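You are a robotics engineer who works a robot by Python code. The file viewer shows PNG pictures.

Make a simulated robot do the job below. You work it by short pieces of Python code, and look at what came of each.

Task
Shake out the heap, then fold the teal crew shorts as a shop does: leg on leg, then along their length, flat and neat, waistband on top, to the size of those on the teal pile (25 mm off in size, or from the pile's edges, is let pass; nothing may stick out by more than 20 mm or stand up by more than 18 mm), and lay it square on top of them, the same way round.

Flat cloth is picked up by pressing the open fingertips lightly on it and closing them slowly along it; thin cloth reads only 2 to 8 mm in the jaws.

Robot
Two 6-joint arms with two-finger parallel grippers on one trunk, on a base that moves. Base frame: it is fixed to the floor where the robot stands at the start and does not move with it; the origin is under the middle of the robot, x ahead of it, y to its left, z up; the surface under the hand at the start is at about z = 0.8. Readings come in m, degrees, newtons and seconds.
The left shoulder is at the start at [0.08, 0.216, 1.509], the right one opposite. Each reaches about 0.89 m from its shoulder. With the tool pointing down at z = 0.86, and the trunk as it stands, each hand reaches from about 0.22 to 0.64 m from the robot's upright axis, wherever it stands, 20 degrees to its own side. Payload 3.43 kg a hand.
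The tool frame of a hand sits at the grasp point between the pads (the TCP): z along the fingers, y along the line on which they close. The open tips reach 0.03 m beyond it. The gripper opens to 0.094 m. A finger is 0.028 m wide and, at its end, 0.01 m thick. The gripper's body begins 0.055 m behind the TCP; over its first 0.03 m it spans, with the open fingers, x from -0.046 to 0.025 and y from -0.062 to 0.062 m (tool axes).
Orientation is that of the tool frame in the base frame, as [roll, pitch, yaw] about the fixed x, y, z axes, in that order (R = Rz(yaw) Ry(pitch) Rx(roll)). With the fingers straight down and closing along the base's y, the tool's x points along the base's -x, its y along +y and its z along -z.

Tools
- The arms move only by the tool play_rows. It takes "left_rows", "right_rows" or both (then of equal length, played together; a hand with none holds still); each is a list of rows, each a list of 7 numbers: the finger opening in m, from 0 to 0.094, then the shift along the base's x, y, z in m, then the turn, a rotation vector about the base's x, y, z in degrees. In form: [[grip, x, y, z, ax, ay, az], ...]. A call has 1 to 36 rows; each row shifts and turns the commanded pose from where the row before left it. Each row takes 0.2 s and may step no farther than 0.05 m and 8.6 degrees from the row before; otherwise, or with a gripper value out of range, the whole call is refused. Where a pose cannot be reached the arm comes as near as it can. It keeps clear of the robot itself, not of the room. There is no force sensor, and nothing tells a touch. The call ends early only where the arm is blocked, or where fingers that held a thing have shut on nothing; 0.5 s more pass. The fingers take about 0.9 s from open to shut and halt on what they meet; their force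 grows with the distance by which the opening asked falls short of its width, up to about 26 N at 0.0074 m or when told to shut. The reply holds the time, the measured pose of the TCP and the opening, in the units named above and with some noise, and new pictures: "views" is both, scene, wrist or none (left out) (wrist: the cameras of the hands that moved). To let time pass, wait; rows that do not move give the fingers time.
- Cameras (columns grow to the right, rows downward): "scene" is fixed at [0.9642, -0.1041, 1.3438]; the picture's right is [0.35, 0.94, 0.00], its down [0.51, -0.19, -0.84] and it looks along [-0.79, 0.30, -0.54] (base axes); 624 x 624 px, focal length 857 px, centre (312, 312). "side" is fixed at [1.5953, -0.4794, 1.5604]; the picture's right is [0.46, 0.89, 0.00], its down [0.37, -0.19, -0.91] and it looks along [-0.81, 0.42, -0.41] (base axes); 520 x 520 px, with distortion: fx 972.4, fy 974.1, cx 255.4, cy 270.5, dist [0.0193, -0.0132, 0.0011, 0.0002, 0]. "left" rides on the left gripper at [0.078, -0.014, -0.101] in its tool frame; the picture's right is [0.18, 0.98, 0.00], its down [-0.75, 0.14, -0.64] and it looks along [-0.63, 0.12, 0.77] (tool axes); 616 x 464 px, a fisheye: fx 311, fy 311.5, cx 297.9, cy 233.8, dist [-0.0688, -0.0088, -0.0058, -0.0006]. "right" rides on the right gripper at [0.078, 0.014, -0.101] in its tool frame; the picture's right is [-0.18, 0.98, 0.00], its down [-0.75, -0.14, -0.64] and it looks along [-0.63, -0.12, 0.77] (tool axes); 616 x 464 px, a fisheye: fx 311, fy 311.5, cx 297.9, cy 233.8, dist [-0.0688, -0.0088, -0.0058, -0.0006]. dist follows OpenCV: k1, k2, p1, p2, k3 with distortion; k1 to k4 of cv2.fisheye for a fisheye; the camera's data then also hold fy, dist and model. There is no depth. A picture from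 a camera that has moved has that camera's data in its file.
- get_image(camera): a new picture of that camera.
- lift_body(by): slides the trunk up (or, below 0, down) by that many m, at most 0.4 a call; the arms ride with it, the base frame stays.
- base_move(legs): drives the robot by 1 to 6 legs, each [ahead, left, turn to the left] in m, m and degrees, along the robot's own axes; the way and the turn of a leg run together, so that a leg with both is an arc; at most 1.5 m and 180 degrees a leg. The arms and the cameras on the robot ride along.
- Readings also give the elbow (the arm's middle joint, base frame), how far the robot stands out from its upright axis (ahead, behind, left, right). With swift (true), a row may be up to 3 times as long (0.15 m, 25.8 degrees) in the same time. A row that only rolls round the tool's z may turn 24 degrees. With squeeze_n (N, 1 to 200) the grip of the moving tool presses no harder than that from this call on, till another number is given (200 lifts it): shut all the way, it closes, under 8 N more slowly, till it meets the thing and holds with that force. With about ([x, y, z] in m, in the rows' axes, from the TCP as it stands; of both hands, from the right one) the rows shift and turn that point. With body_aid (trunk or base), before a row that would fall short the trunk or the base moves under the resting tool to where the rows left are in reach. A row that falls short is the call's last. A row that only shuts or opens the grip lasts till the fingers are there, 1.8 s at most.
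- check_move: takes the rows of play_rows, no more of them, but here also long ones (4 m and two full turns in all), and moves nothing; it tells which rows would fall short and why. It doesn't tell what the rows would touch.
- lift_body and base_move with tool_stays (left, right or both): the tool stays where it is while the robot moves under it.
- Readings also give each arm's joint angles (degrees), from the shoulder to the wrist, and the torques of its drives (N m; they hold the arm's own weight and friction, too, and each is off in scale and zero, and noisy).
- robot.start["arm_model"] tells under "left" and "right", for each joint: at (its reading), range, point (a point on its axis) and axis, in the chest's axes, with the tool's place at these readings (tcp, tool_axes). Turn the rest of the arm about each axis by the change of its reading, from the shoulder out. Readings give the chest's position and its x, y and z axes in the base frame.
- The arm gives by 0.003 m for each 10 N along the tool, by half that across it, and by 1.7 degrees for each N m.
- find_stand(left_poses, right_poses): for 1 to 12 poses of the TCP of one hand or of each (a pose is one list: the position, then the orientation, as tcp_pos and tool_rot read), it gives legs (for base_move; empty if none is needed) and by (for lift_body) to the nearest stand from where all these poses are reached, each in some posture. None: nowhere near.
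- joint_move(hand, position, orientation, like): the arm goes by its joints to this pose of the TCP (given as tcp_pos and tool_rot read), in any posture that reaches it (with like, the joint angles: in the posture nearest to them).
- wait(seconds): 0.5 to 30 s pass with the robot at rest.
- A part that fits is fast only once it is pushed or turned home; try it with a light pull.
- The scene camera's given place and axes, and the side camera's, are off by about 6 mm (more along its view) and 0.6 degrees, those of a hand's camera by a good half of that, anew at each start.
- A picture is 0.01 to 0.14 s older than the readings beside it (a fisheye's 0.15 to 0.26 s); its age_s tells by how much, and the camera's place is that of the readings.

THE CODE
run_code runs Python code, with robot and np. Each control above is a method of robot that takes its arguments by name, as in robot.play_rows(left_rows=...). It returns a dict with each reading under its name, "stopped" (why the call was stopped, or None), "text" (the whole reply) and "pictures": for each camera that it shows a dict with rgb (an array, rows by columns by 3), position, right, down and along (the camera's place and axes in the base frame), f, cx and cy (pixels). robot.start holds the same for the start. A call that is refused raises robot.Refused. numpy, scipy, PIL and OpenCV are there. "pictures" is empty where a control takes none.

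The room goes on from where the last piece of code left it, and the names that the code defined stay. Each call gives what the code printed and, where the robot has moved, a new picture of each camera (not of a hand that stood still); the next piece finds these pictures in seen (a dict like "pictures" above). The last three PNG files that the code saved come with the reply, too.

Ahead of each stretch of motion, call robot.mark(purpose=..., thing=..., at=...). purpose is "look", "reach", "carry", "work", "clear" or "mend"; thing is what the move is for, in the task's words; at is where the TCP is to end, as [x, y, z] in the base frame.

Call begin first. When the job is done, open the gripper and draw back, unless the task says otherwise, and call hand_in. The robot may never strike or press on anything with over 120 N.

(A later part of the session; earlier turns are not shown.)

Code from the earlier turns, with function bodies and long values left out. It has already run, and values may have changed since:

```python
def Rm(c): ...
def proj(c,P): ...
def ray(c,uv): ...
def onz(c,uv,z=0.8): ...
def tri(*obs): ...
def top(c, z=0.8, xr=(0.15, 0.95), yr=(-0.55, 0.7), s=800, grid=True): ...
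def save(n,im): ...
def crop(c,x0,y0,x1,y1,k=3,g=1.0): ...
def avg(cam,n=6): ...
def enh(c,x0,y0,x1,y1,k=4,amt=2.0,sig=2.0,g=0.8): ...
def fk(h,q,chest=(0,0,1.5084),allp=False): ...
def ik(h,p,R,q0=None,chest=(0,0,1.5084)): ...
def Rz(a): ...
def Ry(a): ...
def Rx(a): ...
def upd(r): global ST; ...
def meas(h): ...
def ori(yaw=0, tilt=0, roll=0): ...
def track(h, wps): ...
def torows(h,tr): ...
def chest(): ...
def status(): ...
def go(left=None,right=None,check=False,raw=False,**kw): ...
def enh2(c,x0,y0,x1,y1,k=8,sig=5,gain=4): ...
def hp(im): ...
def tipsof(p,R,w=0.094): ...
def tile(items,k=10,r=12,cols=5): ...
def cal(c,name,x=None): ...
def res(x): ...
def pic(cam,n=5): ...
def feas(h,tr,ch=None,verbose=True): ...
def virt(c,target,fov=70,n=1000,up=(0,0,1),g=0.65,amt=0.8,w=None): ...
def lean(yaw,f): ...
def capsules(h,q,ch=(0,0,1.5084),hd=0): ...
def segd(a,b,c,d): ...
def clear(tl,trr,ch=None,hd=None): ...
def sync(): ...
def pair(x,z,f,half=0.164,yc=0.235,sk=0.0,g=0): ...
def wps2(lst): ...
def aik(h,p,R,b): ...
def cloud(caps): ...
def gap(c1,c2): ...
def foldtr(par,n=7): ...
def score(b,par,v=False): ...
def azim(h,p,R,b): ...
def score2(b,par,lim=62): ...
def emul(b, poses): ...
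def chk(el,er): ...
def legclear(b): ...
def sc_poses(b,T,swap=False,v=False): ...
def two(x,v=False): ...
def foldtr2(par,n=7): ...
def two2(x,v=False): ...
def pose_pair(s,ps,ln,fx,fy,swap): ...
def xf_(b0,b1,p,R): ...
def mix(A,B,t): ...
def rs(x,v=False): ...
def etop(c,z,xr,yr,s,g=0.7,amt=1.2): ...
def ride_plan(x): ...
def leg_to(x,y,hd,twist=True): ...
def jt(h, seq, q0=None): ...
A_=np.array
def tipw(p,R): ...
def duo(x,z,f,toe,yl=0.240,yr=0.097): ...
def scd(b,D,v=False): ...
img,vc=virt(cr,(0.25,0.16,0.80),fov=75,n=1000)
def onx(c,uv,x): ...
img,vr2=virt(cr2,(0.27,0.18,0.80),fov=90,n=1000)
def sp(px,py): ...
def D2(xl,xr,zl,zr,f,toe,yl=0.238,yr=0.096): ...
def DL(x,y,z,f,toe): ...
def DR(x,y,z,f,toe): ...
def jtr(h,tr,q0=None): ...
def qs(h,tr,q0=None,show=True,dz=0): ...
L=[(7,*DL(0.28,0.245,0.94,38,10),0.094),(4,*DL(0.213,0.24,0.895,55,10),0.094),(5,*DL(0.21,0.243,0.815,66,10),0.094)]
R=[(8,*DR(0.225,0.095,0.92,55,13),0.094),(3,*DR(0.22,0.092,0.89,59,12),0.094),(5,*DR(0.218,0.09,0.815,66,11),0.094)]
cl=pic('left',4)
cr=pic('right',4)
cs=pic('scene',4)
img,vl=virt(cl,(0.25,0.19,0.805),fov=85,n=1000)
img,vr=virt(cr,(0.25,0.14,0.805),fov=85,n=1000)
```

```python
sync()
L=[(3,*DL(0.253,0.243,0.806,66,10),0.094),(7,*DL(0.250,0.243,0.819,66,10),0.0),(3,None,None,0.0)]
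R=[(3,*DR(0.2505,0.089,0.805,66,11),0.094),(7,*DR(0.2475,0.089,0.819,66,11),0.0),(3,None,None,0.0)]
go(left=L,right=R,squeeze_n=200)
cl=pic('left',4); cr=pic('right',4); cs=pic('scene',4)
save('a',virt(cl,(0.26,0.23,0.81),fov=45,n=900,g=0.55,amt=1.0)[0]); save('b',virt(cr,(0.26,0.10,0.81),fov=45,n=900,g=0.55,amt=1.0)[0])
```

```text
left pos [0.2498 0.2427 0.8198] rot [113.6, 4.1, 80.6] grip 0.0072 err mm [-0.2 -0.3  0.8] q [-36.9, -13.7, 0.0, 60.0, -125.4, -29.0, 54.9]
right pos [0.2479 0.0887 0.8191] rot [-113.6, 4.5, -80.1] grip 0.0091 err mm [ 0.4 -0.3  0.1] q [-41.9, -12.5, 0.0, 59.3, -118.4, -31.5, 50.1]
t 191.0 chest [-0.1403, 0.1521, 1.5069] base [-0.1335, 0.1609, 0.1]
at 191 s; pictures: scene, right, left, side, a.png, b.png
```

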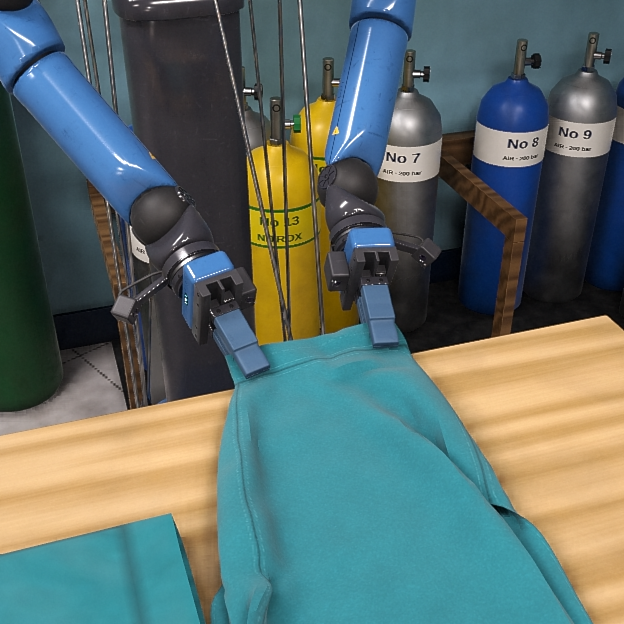

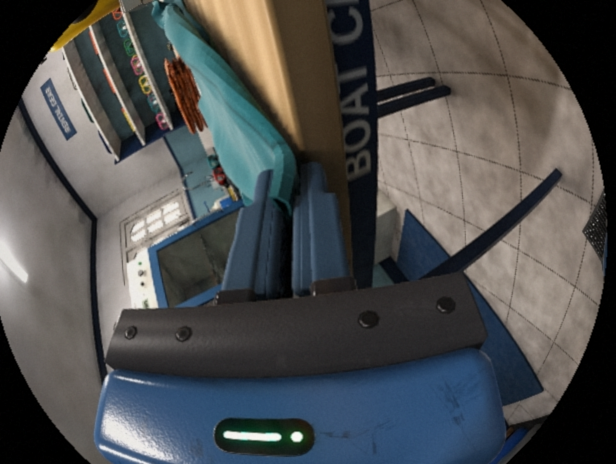

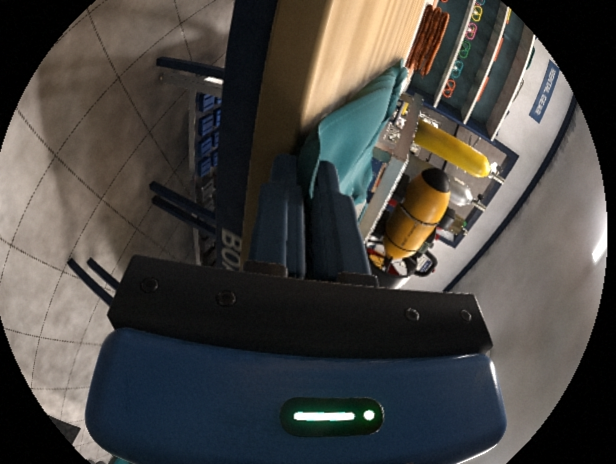

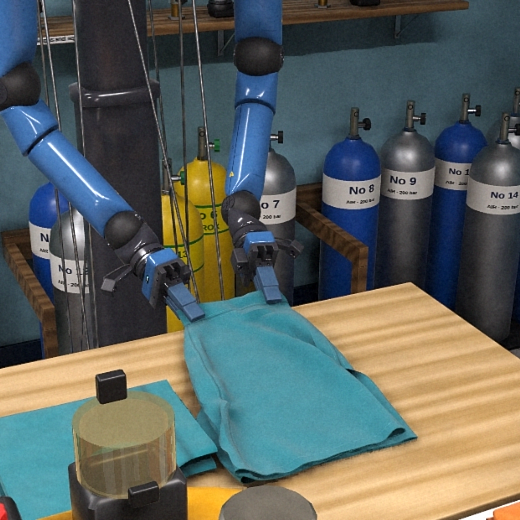

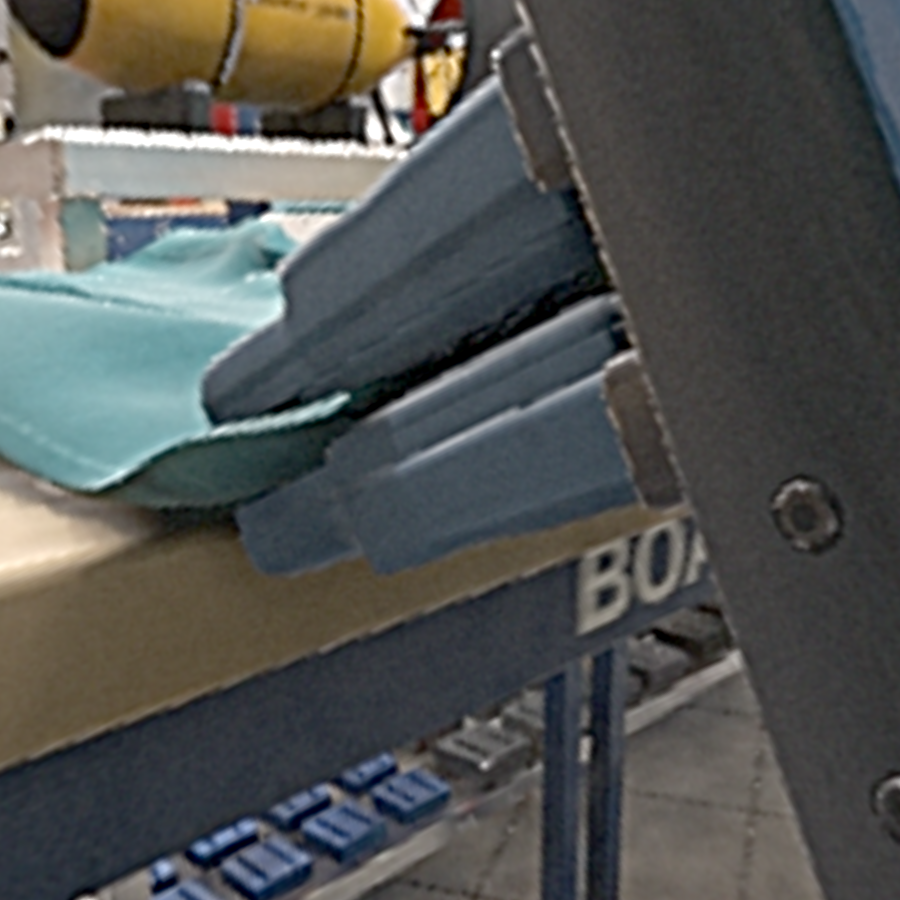

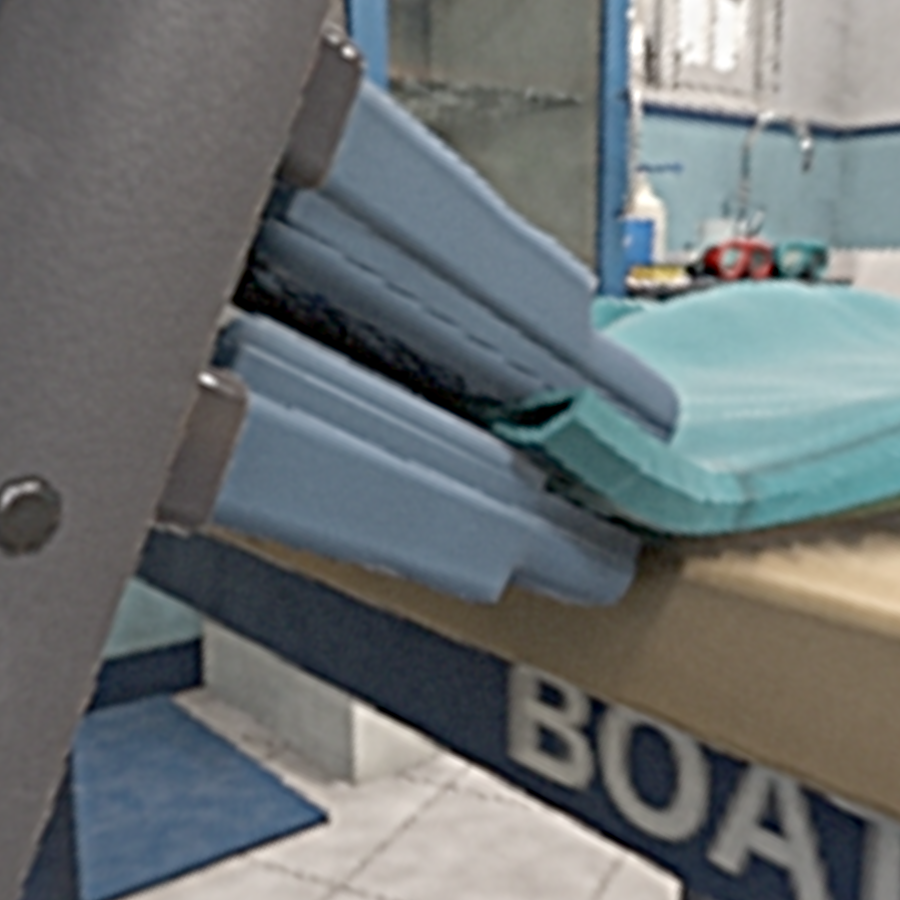

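```python
L=[(2,*DL(0.236,0.243,0.845,65,10),0.0),(7,*DL(0.205,0.243,0.96,57,10),0.0),(6,*DL(0.182,0.243,1.08,48,10),0.0)]
R=[(2,*DR(0.234,0.089,0.845,65,11),0.0),(7,*DR(0.204,0.088,0.96,57,11),0.0),(6,*DR(0.181,0.088,1.08,48,11),0.0)]
tl=track('left',L); tr=track('right',R)
print(feas('left',tl),feas('right',tr))
t=chk(tl,tr); print(t)
if 'every row' in t:
    robot.mark(purpose='work',thing='fold the teal crew shorts along their length',at=[0.47,0.24,0.865])
    go(left=L,right=R)
    cl=pic('left',4); cr=pic('right',4); cs=pic('scene',4); cd=pic('side',4)
    save('a',etop(cs,0.81,(0.15,0.65),(-0.1,0.4),1800)); save('b',enh(cd,130,100,430,450,3,1.5,2.0,0.8))
```

```text
left worst 0.0 min [ -44.  -37.    0.   66. -119.  -58.  -45.] max [-37. -17.   0. 137. -27. -25.  48.] maxstep [ 1.  3.  0.  6. 10.  5. 10.]
right worst 0.0 min [ -51.  -34.    0.   65. -111.  -62.  -40.] max [-44. -15.   0. 136. -30. -30.  43.] maxstep [1. 3. 0. 6. 8. 5. 8.]
1.0822231715018108e-12 5.222332379003652e-13
every row is in reach
left pos [0.1815 0.2428 1.0805] rot [131.3, 6.6, 82.5] grip 0.0072 err mm [-0.5 -0.2  0.5] q [-45.4, -37.5, 0.0, 137.1, -27.7, -58.5, -43.3]
right pos [0.1804 0.0881 1.0796] rot [-131.1, 7.2, -81.9] grip 0.0087 err mm [-0.6  0.1 -0.4] q [-51.3, -34.8, 0.0, 135.9, -31.0, -62.5, -38.9]
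t 195.2 chest [-0.1402, 0.1521, 1.5069] base [-0.1335, 0.1609, 0.1]
at 196 s; pictures: scene, right, left, side, a.png, b.png
```

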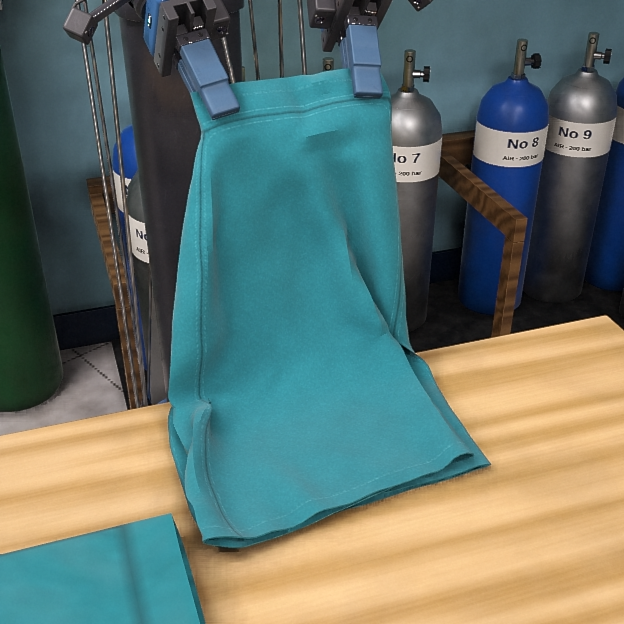

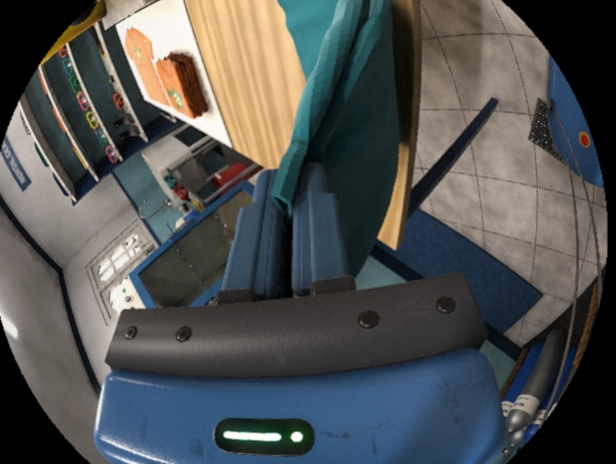

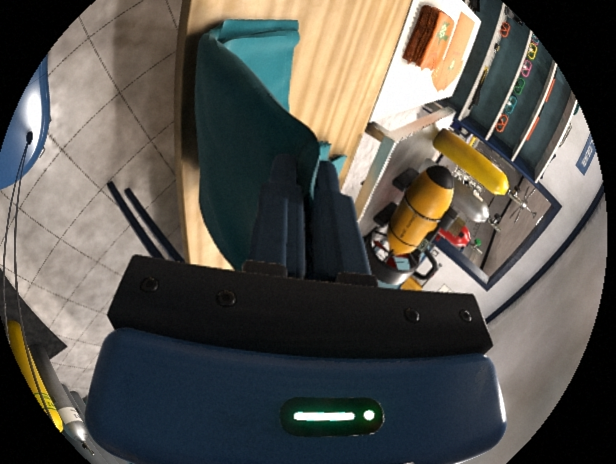

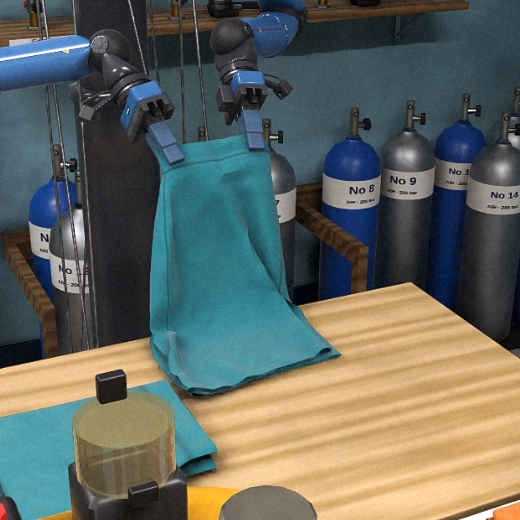

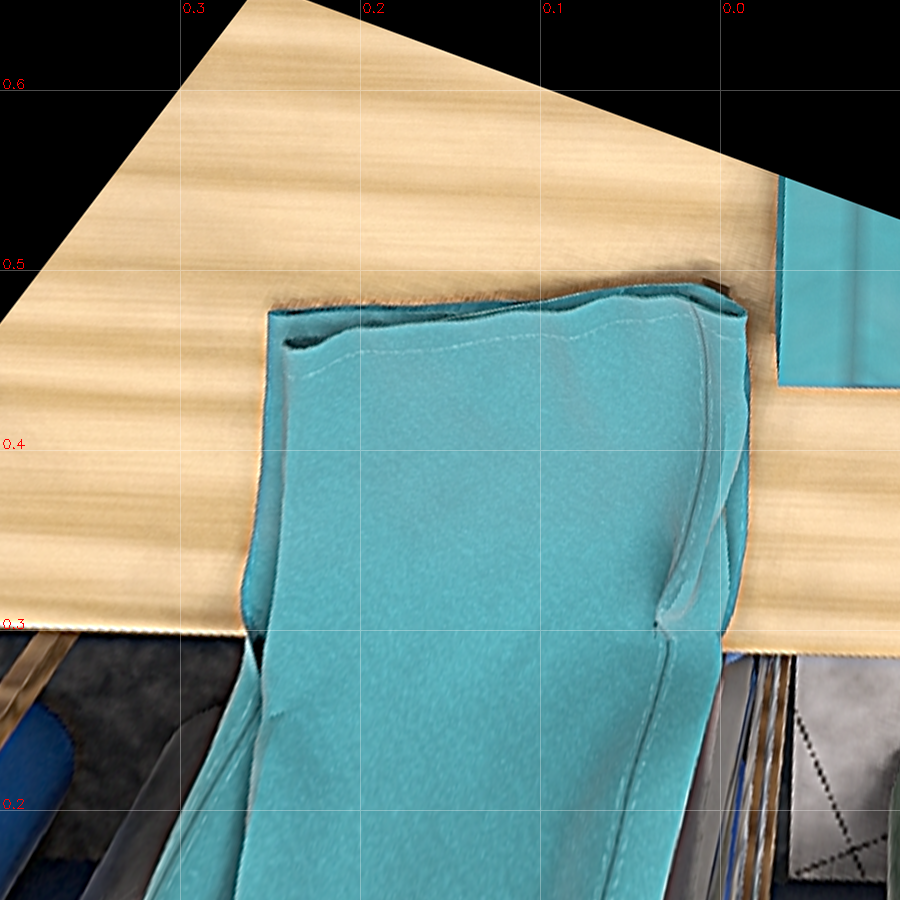

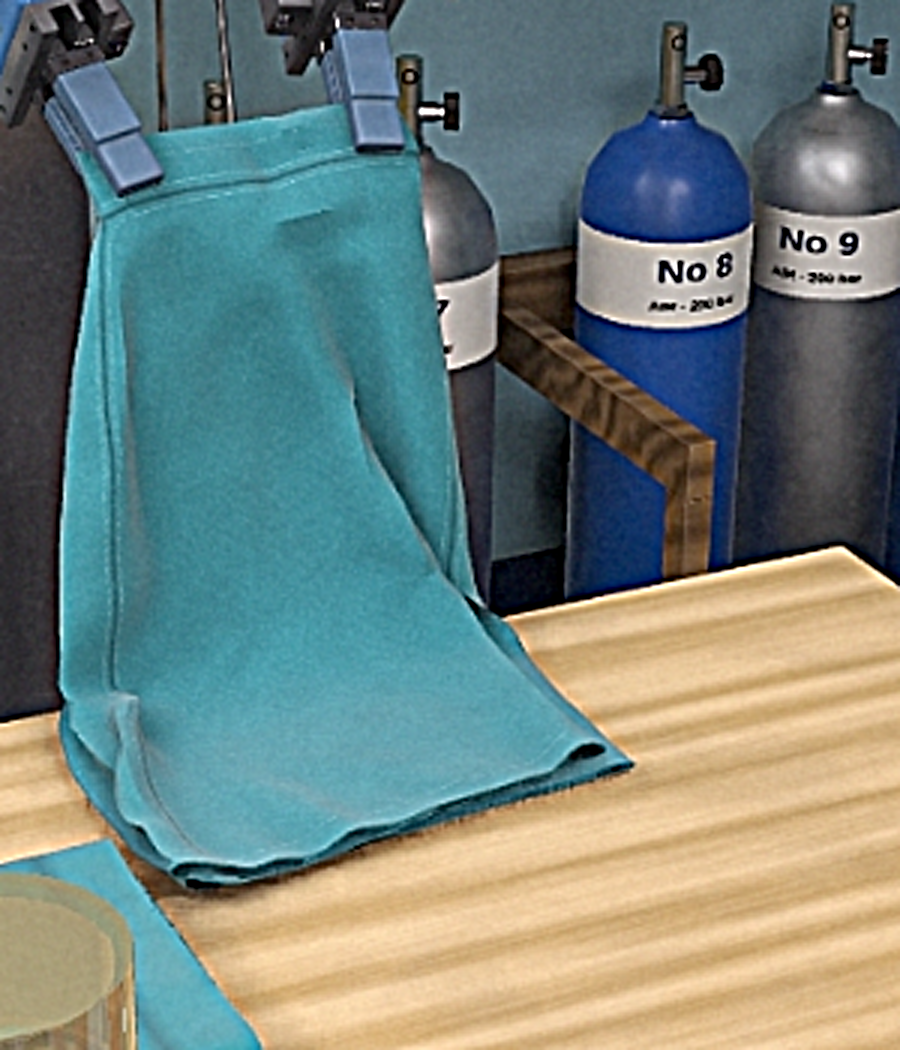

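```python
def TL(x,y,z,f,toe=10):
    R=duo(0.2,0.9,f,toe)[0][1]; return A_([x,y,z])-0.03*R[:,2],R
def TR(x,y,z,f,toe=11):
    R=duo(0.2,0.9,f,toe)[1][1]; return A_([x,y,z])-0.03*R[:,2],R
print(tipw(*meas('left')[:2]),tipw(*meas('right')[:2]))
P=[(3,0.203,1.089,48),(3,0.245,1.062,38),(3,0.31,1.035,27),(3,0.38,0.985,17),(3,0.432,0.925,9)]
L=[(n,*TL(x,0.2375-0.0006*i,z,f),0.0) for i,(n,x,z,f) in enumerate(P)]
R=[(n,*TR(x,0.094-0.0006*i,z,f),0.0) for i,(n,x,z,f) in enumerate(P)]
tl=track('left',L); tr=track('right',R)
print(feas('left',tl),feas('right',tr))
t=chk(tl,tr); print(t)
if 'every row' in t:
    go(left=L,right=R)
    cl=pic('left',4); cr=pic('right',4); cs=pic('scene',4); cd=pic('side',4)
    save('a',virt(cl,(0.34,0.24,0.83),fov=90,n=900,g=0.55,amt=1.0)[0]); save('b',virt(cr,(0.34,0.04,0.83),fov=90,n=900,g=0.55,amt=1.0)[0]); save('c',enh(cd,130,150,430,450,3,1.5,2.0,0.8))
```

```text
[0.15945194 0.24799808 1.10016883] [0.1583669  0.08246759 1.09916575]
left worst 0.0 min [-44. -37.   0.  75. -26. -88. -80.] max [-11.  18.   0. 142.   8. -61. -46.] maxstep [ 6.  6.  0. 10.  6.  5.  7.]
right worst 0.0 min [-51. -34.   0.  74. -29. -87. -78.] max [-13.  19.   0. 141.   9. -65. -41.] maxstep [ 6.  5.  0. 10.  7.  4.  7.]
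1.667424707255204e-11 2.2914146423489772e-11
every row is in reach
left pos [0.4288 0.2402 0.9535] rot [170.5, 10.0, 88.7] grip 0.0072 err mm [ 1.4 -0.1 -0.7] q [-11.7, 17.7, 0.0, 74.8, 8.5, -81.5, -79.2]
right pos [0.4284 0.0861 0.9532] rot [-170.5, 10.7, -88.0] grip 0.0087 err mm [ 1.   0.2 -0.9] q [-13.4, 18.3, 0.0, 74.1, 8.2, -81.3, -78.1]
t 199.9 chest [-0.1402, 0.152, 1.5069] base [-0.1334, 0.1608, 0.1]
at 200 s; pictures: scene, right, left, side, a.png, b.png, c.png
```

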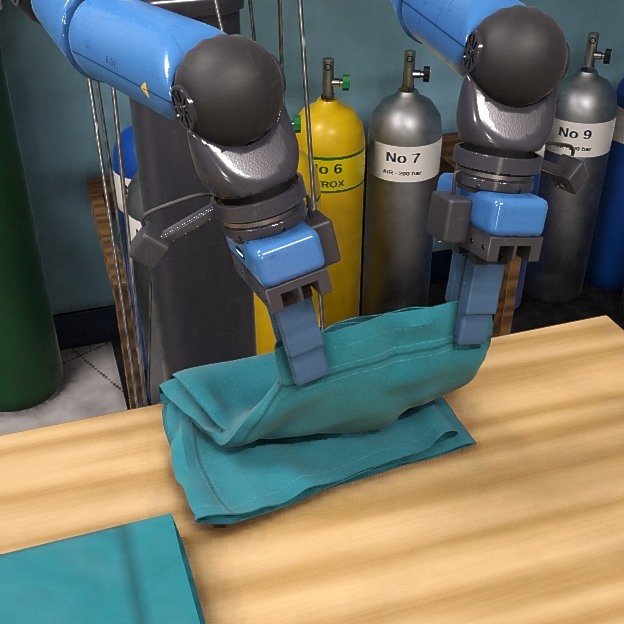

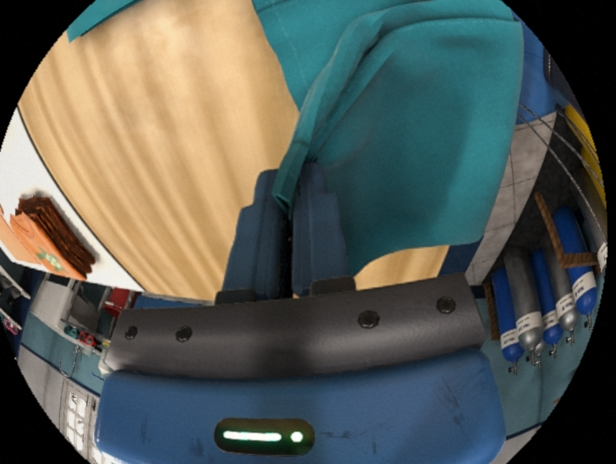

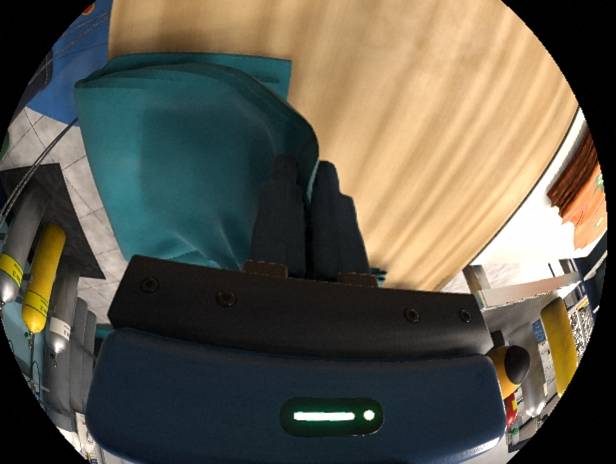

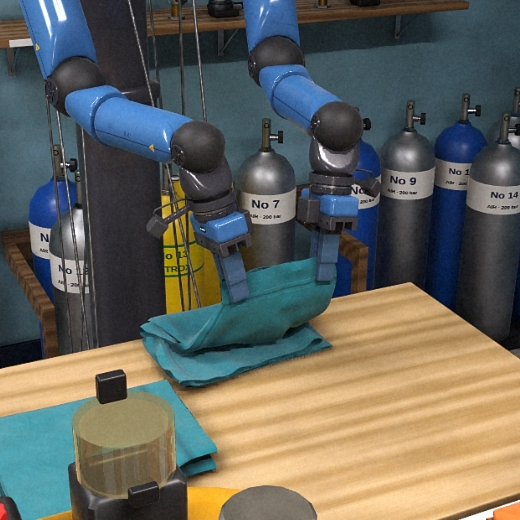

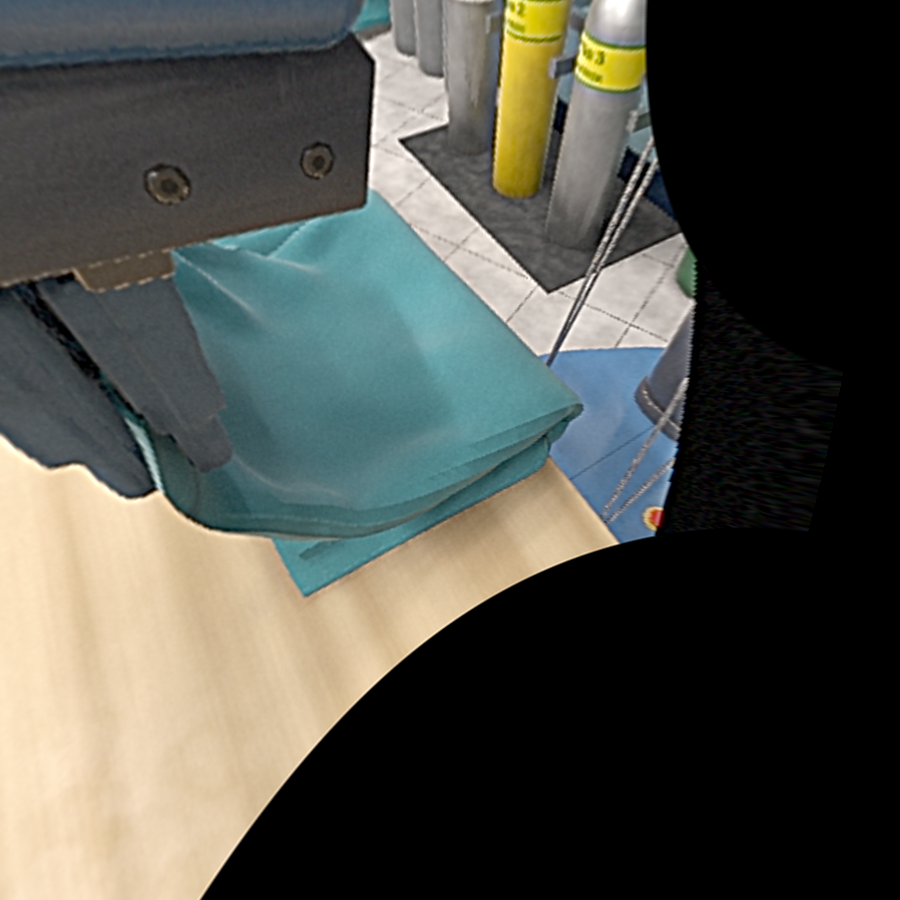

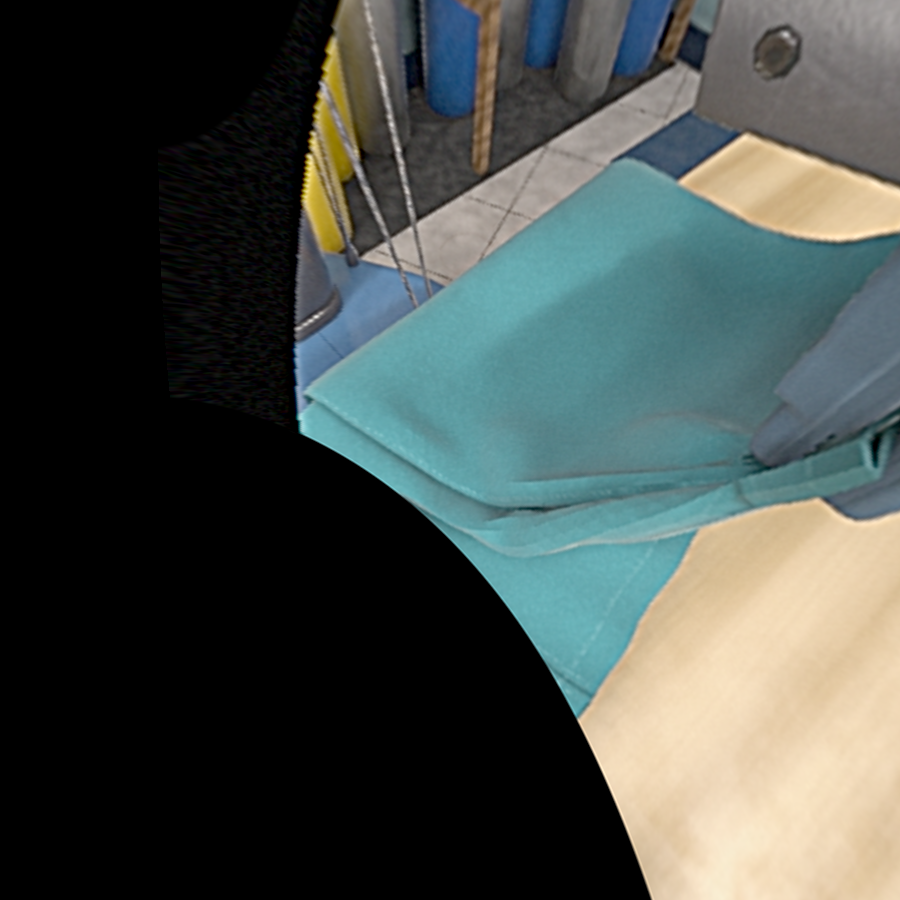

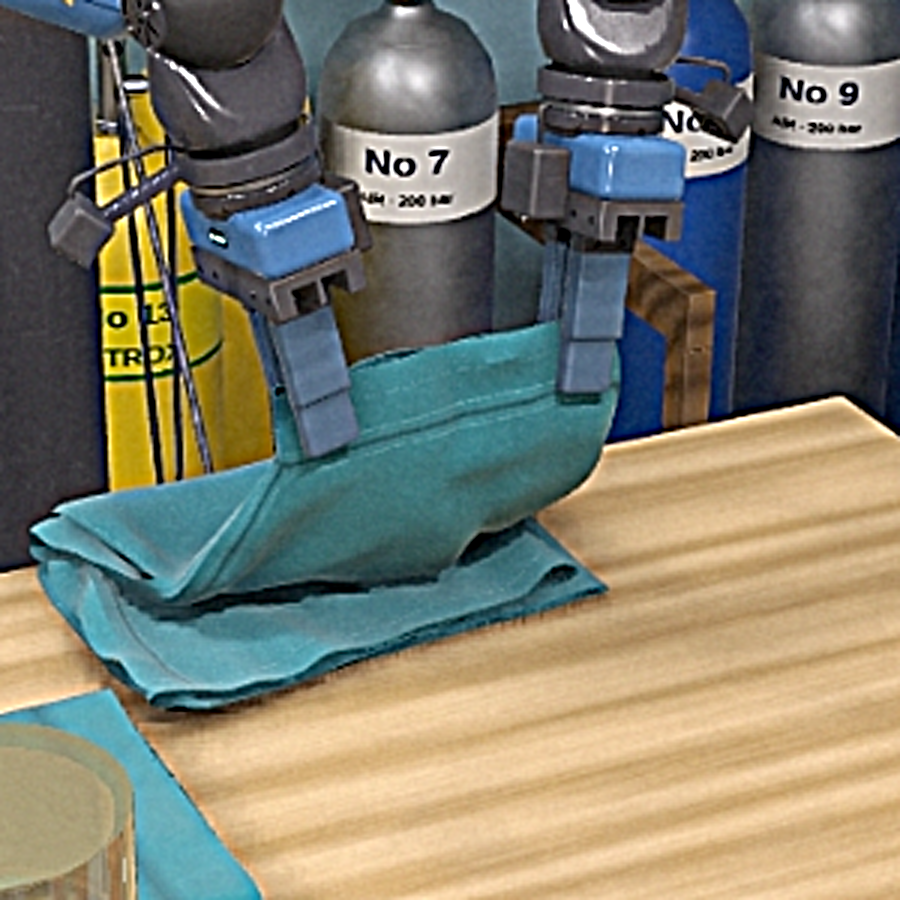

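```python
_,vl=virt(cl,(0.34,0.24,0.83),fov=90,n=900); _,vr=virt(cr,(0.34,0.04,0.83),fov=90,n=900)
print('nose R top',tri((vr,(305,394)),(cs,(175,372))))
print('nose R 2',tri((vr,(301,425)),(cs,(160,386))))
print('nose L',tri((vl,(582,408)),(vr,(622,158))))
print('nose R from l',tri((vl,(372,192)),(vr,(305,394))))
print('hem inner',tri((vl,(305,595)),(cs,(476,443))),onz(cs,(476,443),0.802))
print('hem outer',tri((cd,(130+150/3,150+703/3)),(cs,(197,521))))
save('a',etop(cs,0.81,(0.15,0.65),(-0.1,0.4),1800)); save('b',enh(cs,140,300,340,540,4,1.5,2.0,0.8)); save('c',virt(cl,(0.30,0.26,0.82),fov=40,n=900,g=0.55,amt=1.0)[0])
```

```text
nose R top (array([0.27052446, 0.00790389, 0.83148079]), [0.002391544490732362, 0.0023915444907323417])
nose R 2 (array([ 0.27766672, -0.0062101 ,  0.82315157]), [0.0007913522237811352, 0.0007913522237811817])
nose L (array([0.26332331, 0.25656969, 0.82809833]), [0.0003943388263808587, 0.00039433882638083664])
nose R from l (array([0.26245967, 0.00658514, 0.8193281 ]), [0.00017442718155889973, 0.0001744271815588811])
hem inner (array([0.43870603, 0.25775339, 0.80167944]), [0.0006763537275013717, 0.0006763537275012238]) [0.43954558 0.25798325 0.802     ]
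hem outer (array([ 0.45787579, -0.0149967 ,  0.81610749]), [0.0002486297865690297, 0.0002486297865689605])
at 200 s; pictures: a.png, b.png, c.png
```

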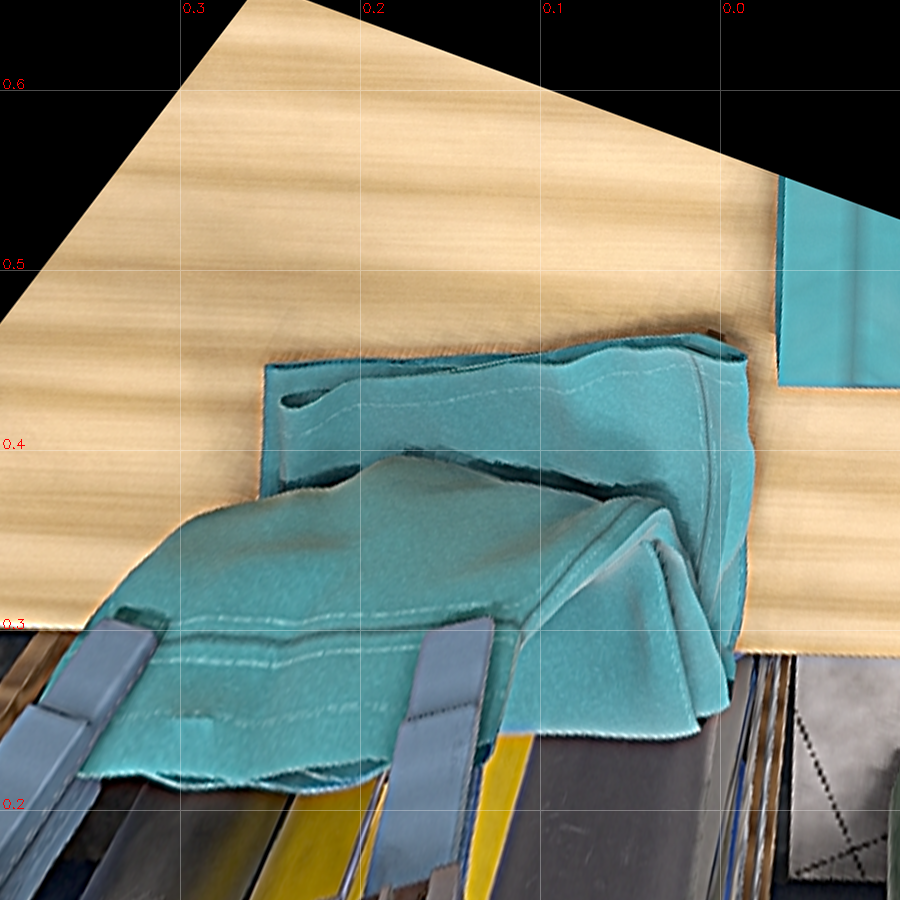

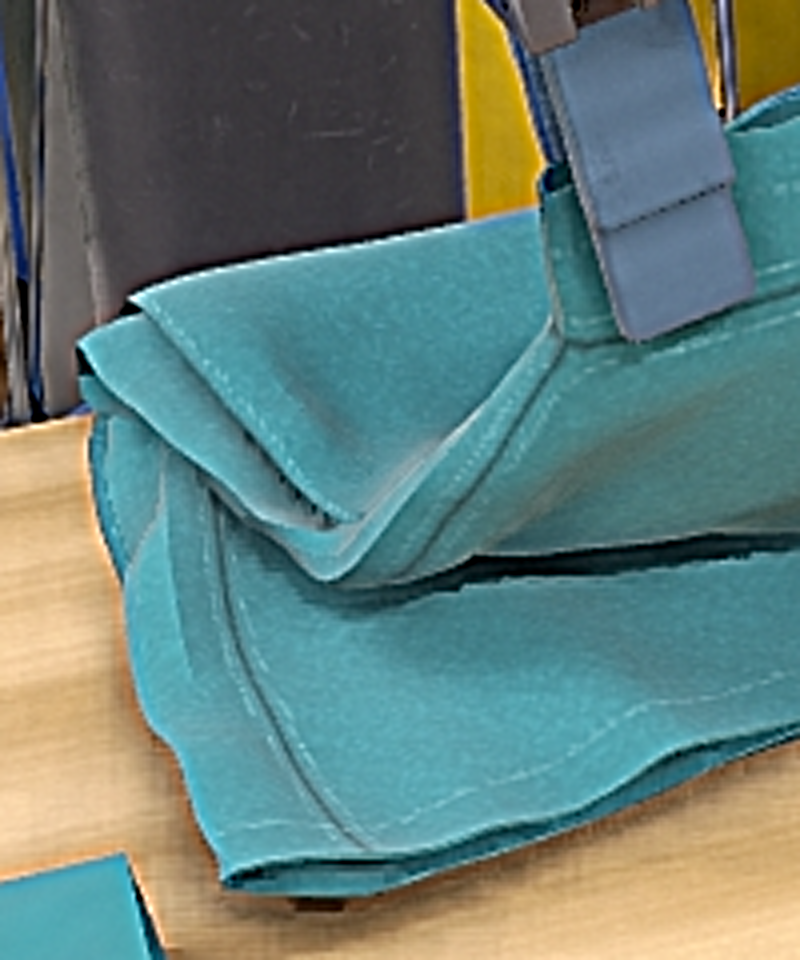

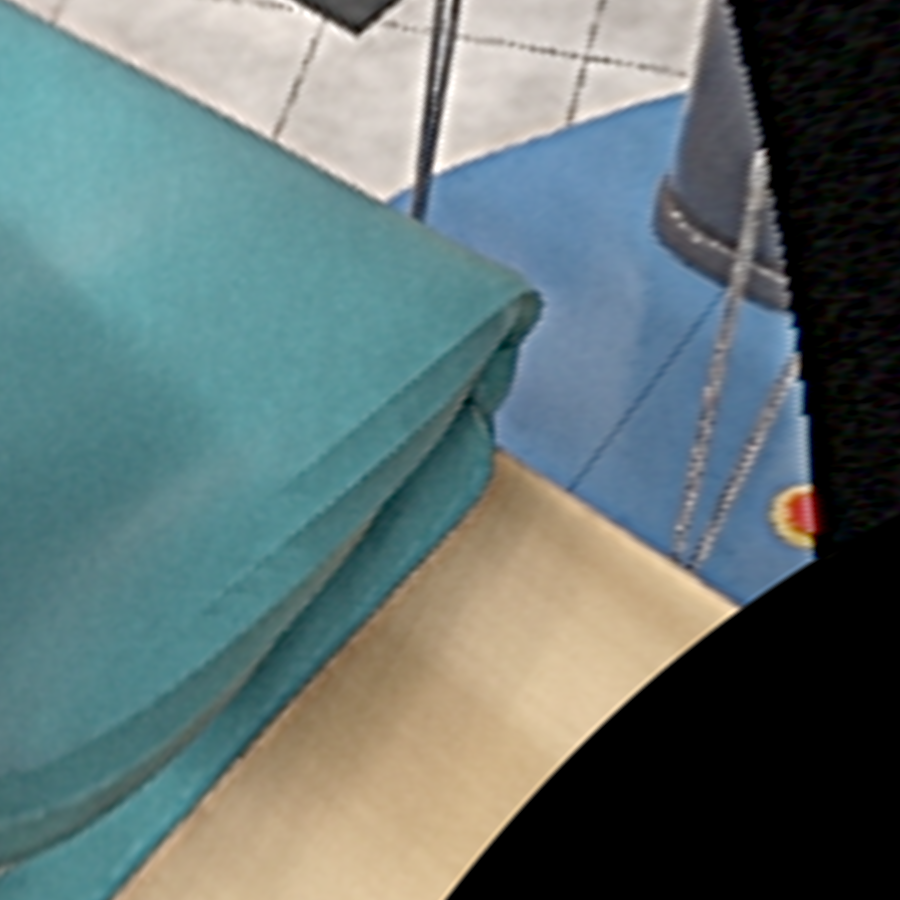

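```python
P=[(3,0.460,0.878,6,0.0),(3,0.476,0.845,6,0.0),(1,0.477,0.844,7,0.015),(4,0.513,0.853,20,0.07),(2,0.527,0.872,26,0.08),(3,0.50,0.935,28,0.094)]
L=[(n,*TL(x,0.235,z,f),g) for i,(n,x,z,f,g) in enumerate(P)]
R=[(n,*TR(x,0.0915,z,f),g) for i,(n,x,z,f,g) in enumerate(P)]
tl=track('left',L); tr=track('right',R)
print(feas('left',tl),feas('right',tr))
t=chk(tl,tr); print(t)
if 'every row' in t:
    go(left=L[:2],right=R[:2])
    robot.mark(purpose='clear',thing='waistband of the teal crew shorts',at=[0.486,0.24,0.96])
    go(left=L[2:],right=R[2:])
    cl=pic('left',4); cr=pic('right',4); cs=pic('scene',4); cd=pic('side',4)
    save('a',virt(cl,(0.40,0.2,0.81),fov=100,n=900,g=0.55,amt=1.0)[0]); save('b',virt(cr,(0.40,0.08,0.81),fov=100,n=900,g=0.55,amt=1.0)[0]); save('c',enh(cd,130,220,400,450,4,1.5,2.0,0.8))
```

```text
left worst 0.0 min [-12.  17.   0.  29.   5. -79. -86.] max [-10.  37.   0.  73.  10. -47. -81.] maxstep [ 0.  4.  0. 10.  1.  6.  1.]
right worst 0.0 min [-14.  18.   0.  26.   5. -78. -84.] max [-12.  38.   0.  72.  11. -46. -79.] maxstep [ 0.  4.  0. 11.  1.  6.  1.]
1.3117598792886125e-11 2.198822837127827e-11
every row is in reach
left pos [0.4733 0.2401 0.8749] rot [173.4, 10.1, 89.2] grip 0.0072 err mm [ 0.4 -0.1  0.5] q [-10.5, 36.5, 0.0, 28.7, 10.8, -57.5, -84.9]
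right pos [0.4734 0.0858 0.8748] rot [-173.5, 10.6, -88.6] grip 0.0087 err mm [0.5 0.  0.5] q [-12.0, 37.8, 0.0, 26.3, 10.7, -56.4, -84.1]
t 201.7 chest [-0.1403, 0.152, 1.5089] base [-0.1335, 0.1608, 0.1]
left pos [0.4853 0.2397 0.9621] rot [151.3, 9.1, 85.5] grip 0.0939 err mm [-0.8 -0.5  1. ] q [-11.9, 17.0, 0.0, 73.1, 5.5, -60.7, -81.7]
right pos [0.4849 0.0857 0.9616] rot [-151.3, 9.2, -84.9] grip 0.0939 err mm [-1.3 -0.1  0.6] q [-13.7, 17.5, 0.0, 72.5, 4.1, -60.6, -80.1]
t 204.8 chest [-0.141, 0.1521, 1.5089] base [-0.1335, 0.1608, 0.1]
at 205 s; pictures: scene, right, left, side, a.png, b.png, c.png
```

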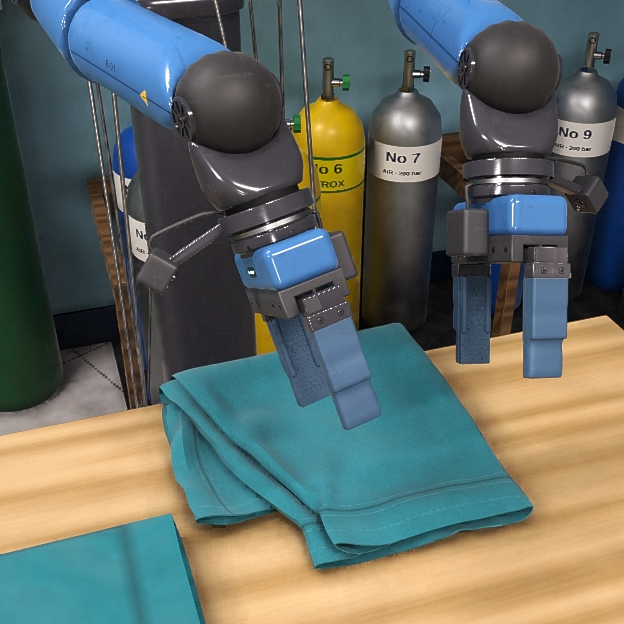

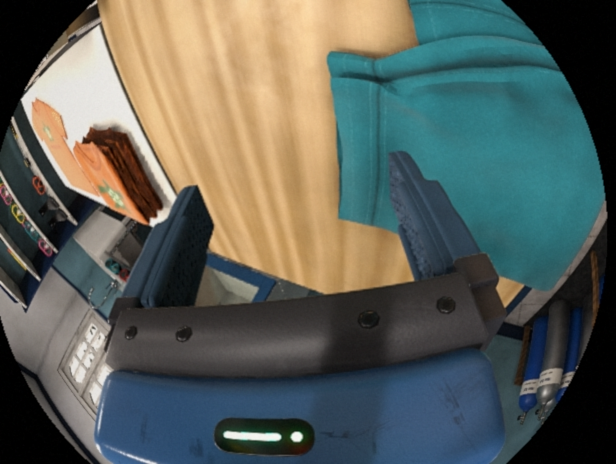

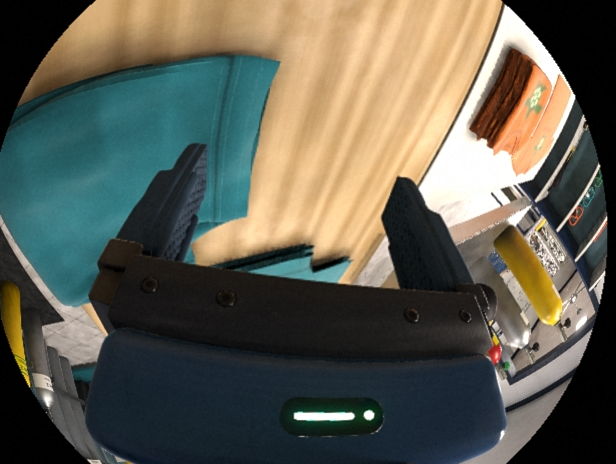

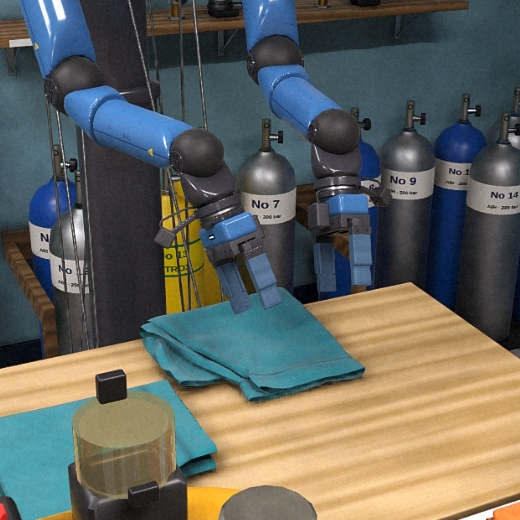

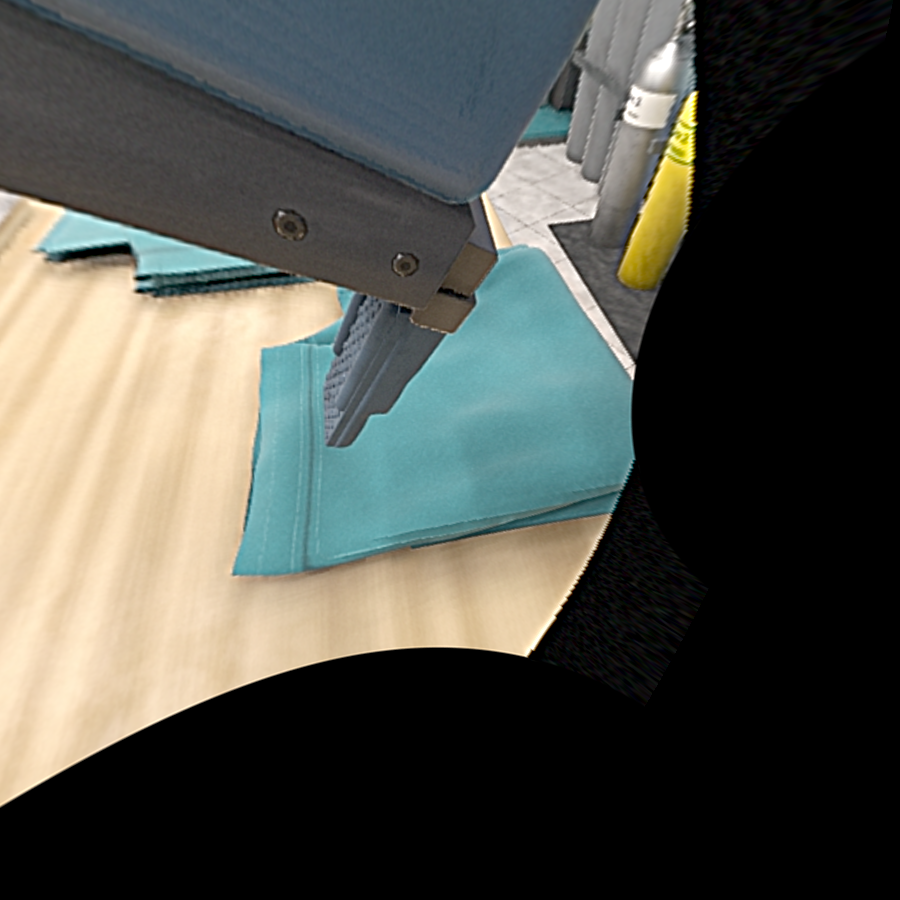

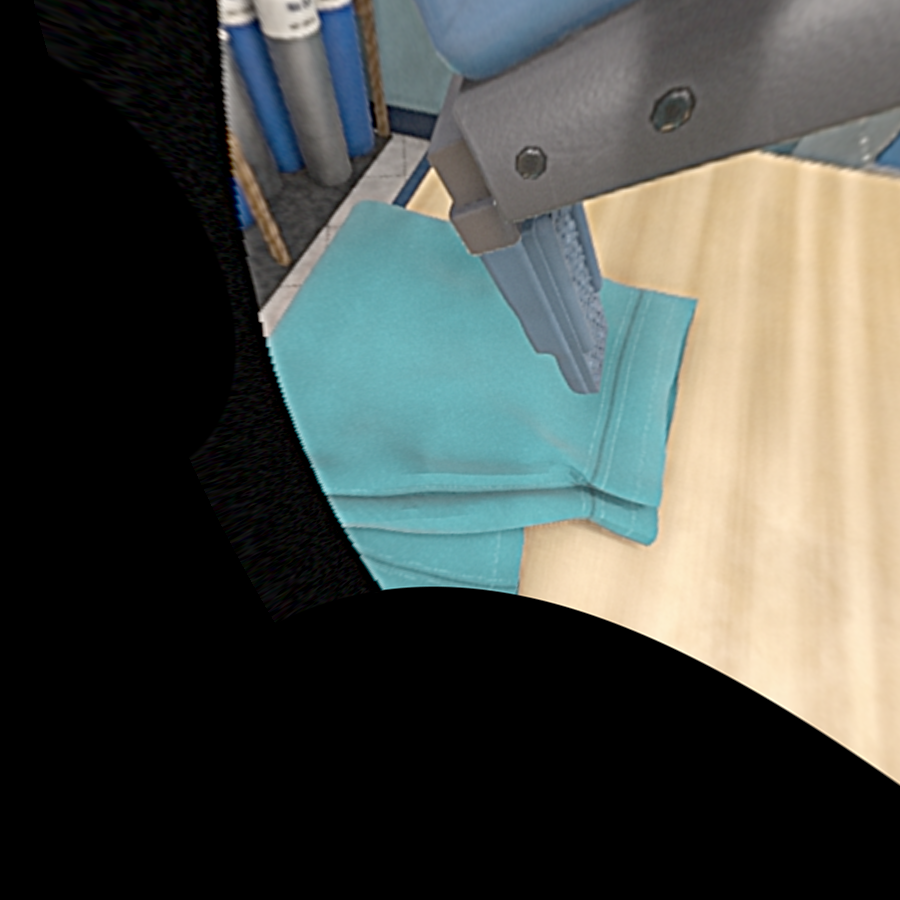

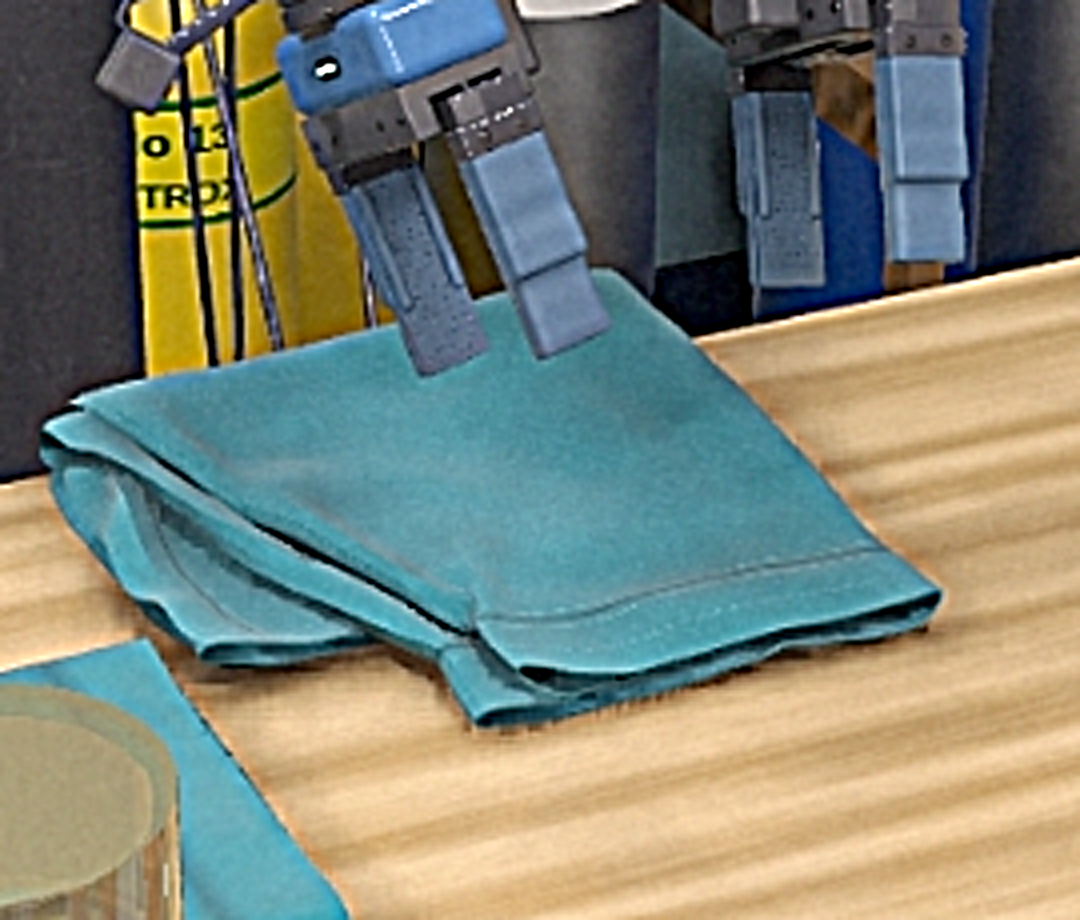

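```python
_,vl=virt(cl,(0.40,0.2,0.81),fov=100,n=900); _,vr=virt(cr,(0.40,0.08,0.81),fov=100,n=900)
def sd(px,py): return (130+px/4-0.375,220+py/4-0.375)
print('waist fold corner',tri((vl,(233,575)),(vr,(697,298)),(cs,(534,507))))
print('waist top side corner',tri((vr,(659,506)),(cs,(333,543)),(cd,sd(520,672))))
print('waist low side corner',tri((vr,(655,541)),(cs,(314,566)),(cd,sd(474,720))))
print('waist seam side',tri((vr,(588,485)),(cs,(320,512)),(cd,sd(476,620))))
print('waist seam fold',tri((vr,(641,291)),(vl,(305,572)),(cs,(508,477))))
save('a',etop(cs,0.82,(0.2,0.6),(-0.1,0.35),2200))
save('b',etop(cd,0.82,(0.2,0.6),(-0.1,0.35),2200))
```

```text
waist fold corner (array([0.53807334, 0.25493127, 0.81361297]), [0.0010637660040986173, 0.0009558105942114579, 0.0012505181633194272])
waist top side corner (array([0.52312219, 0.08068452, 0.81976015]), [0.0007661493894523108, 0.0010353229578528172, 0.0014815849392971086])
waist low side corner (array([0.52806922, 0.06220053, 0.80753507]), [0.001373527577673049, 0.0005688397327730839, 0.0009723771870225283])
waist seam side (array([0.48436821, 0.08276359, 0.81815325]), [0.0021853967292745583, 0.0010945809033653365, 0.002134045474506709])
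waist seam fold (array([0.49849788, 0.25791487, 0.80821175]), [0.001761218006215902, 0.002877872604873648, 0.0026706835223109563])
at 205 s; pictures: a.png, b.png
```

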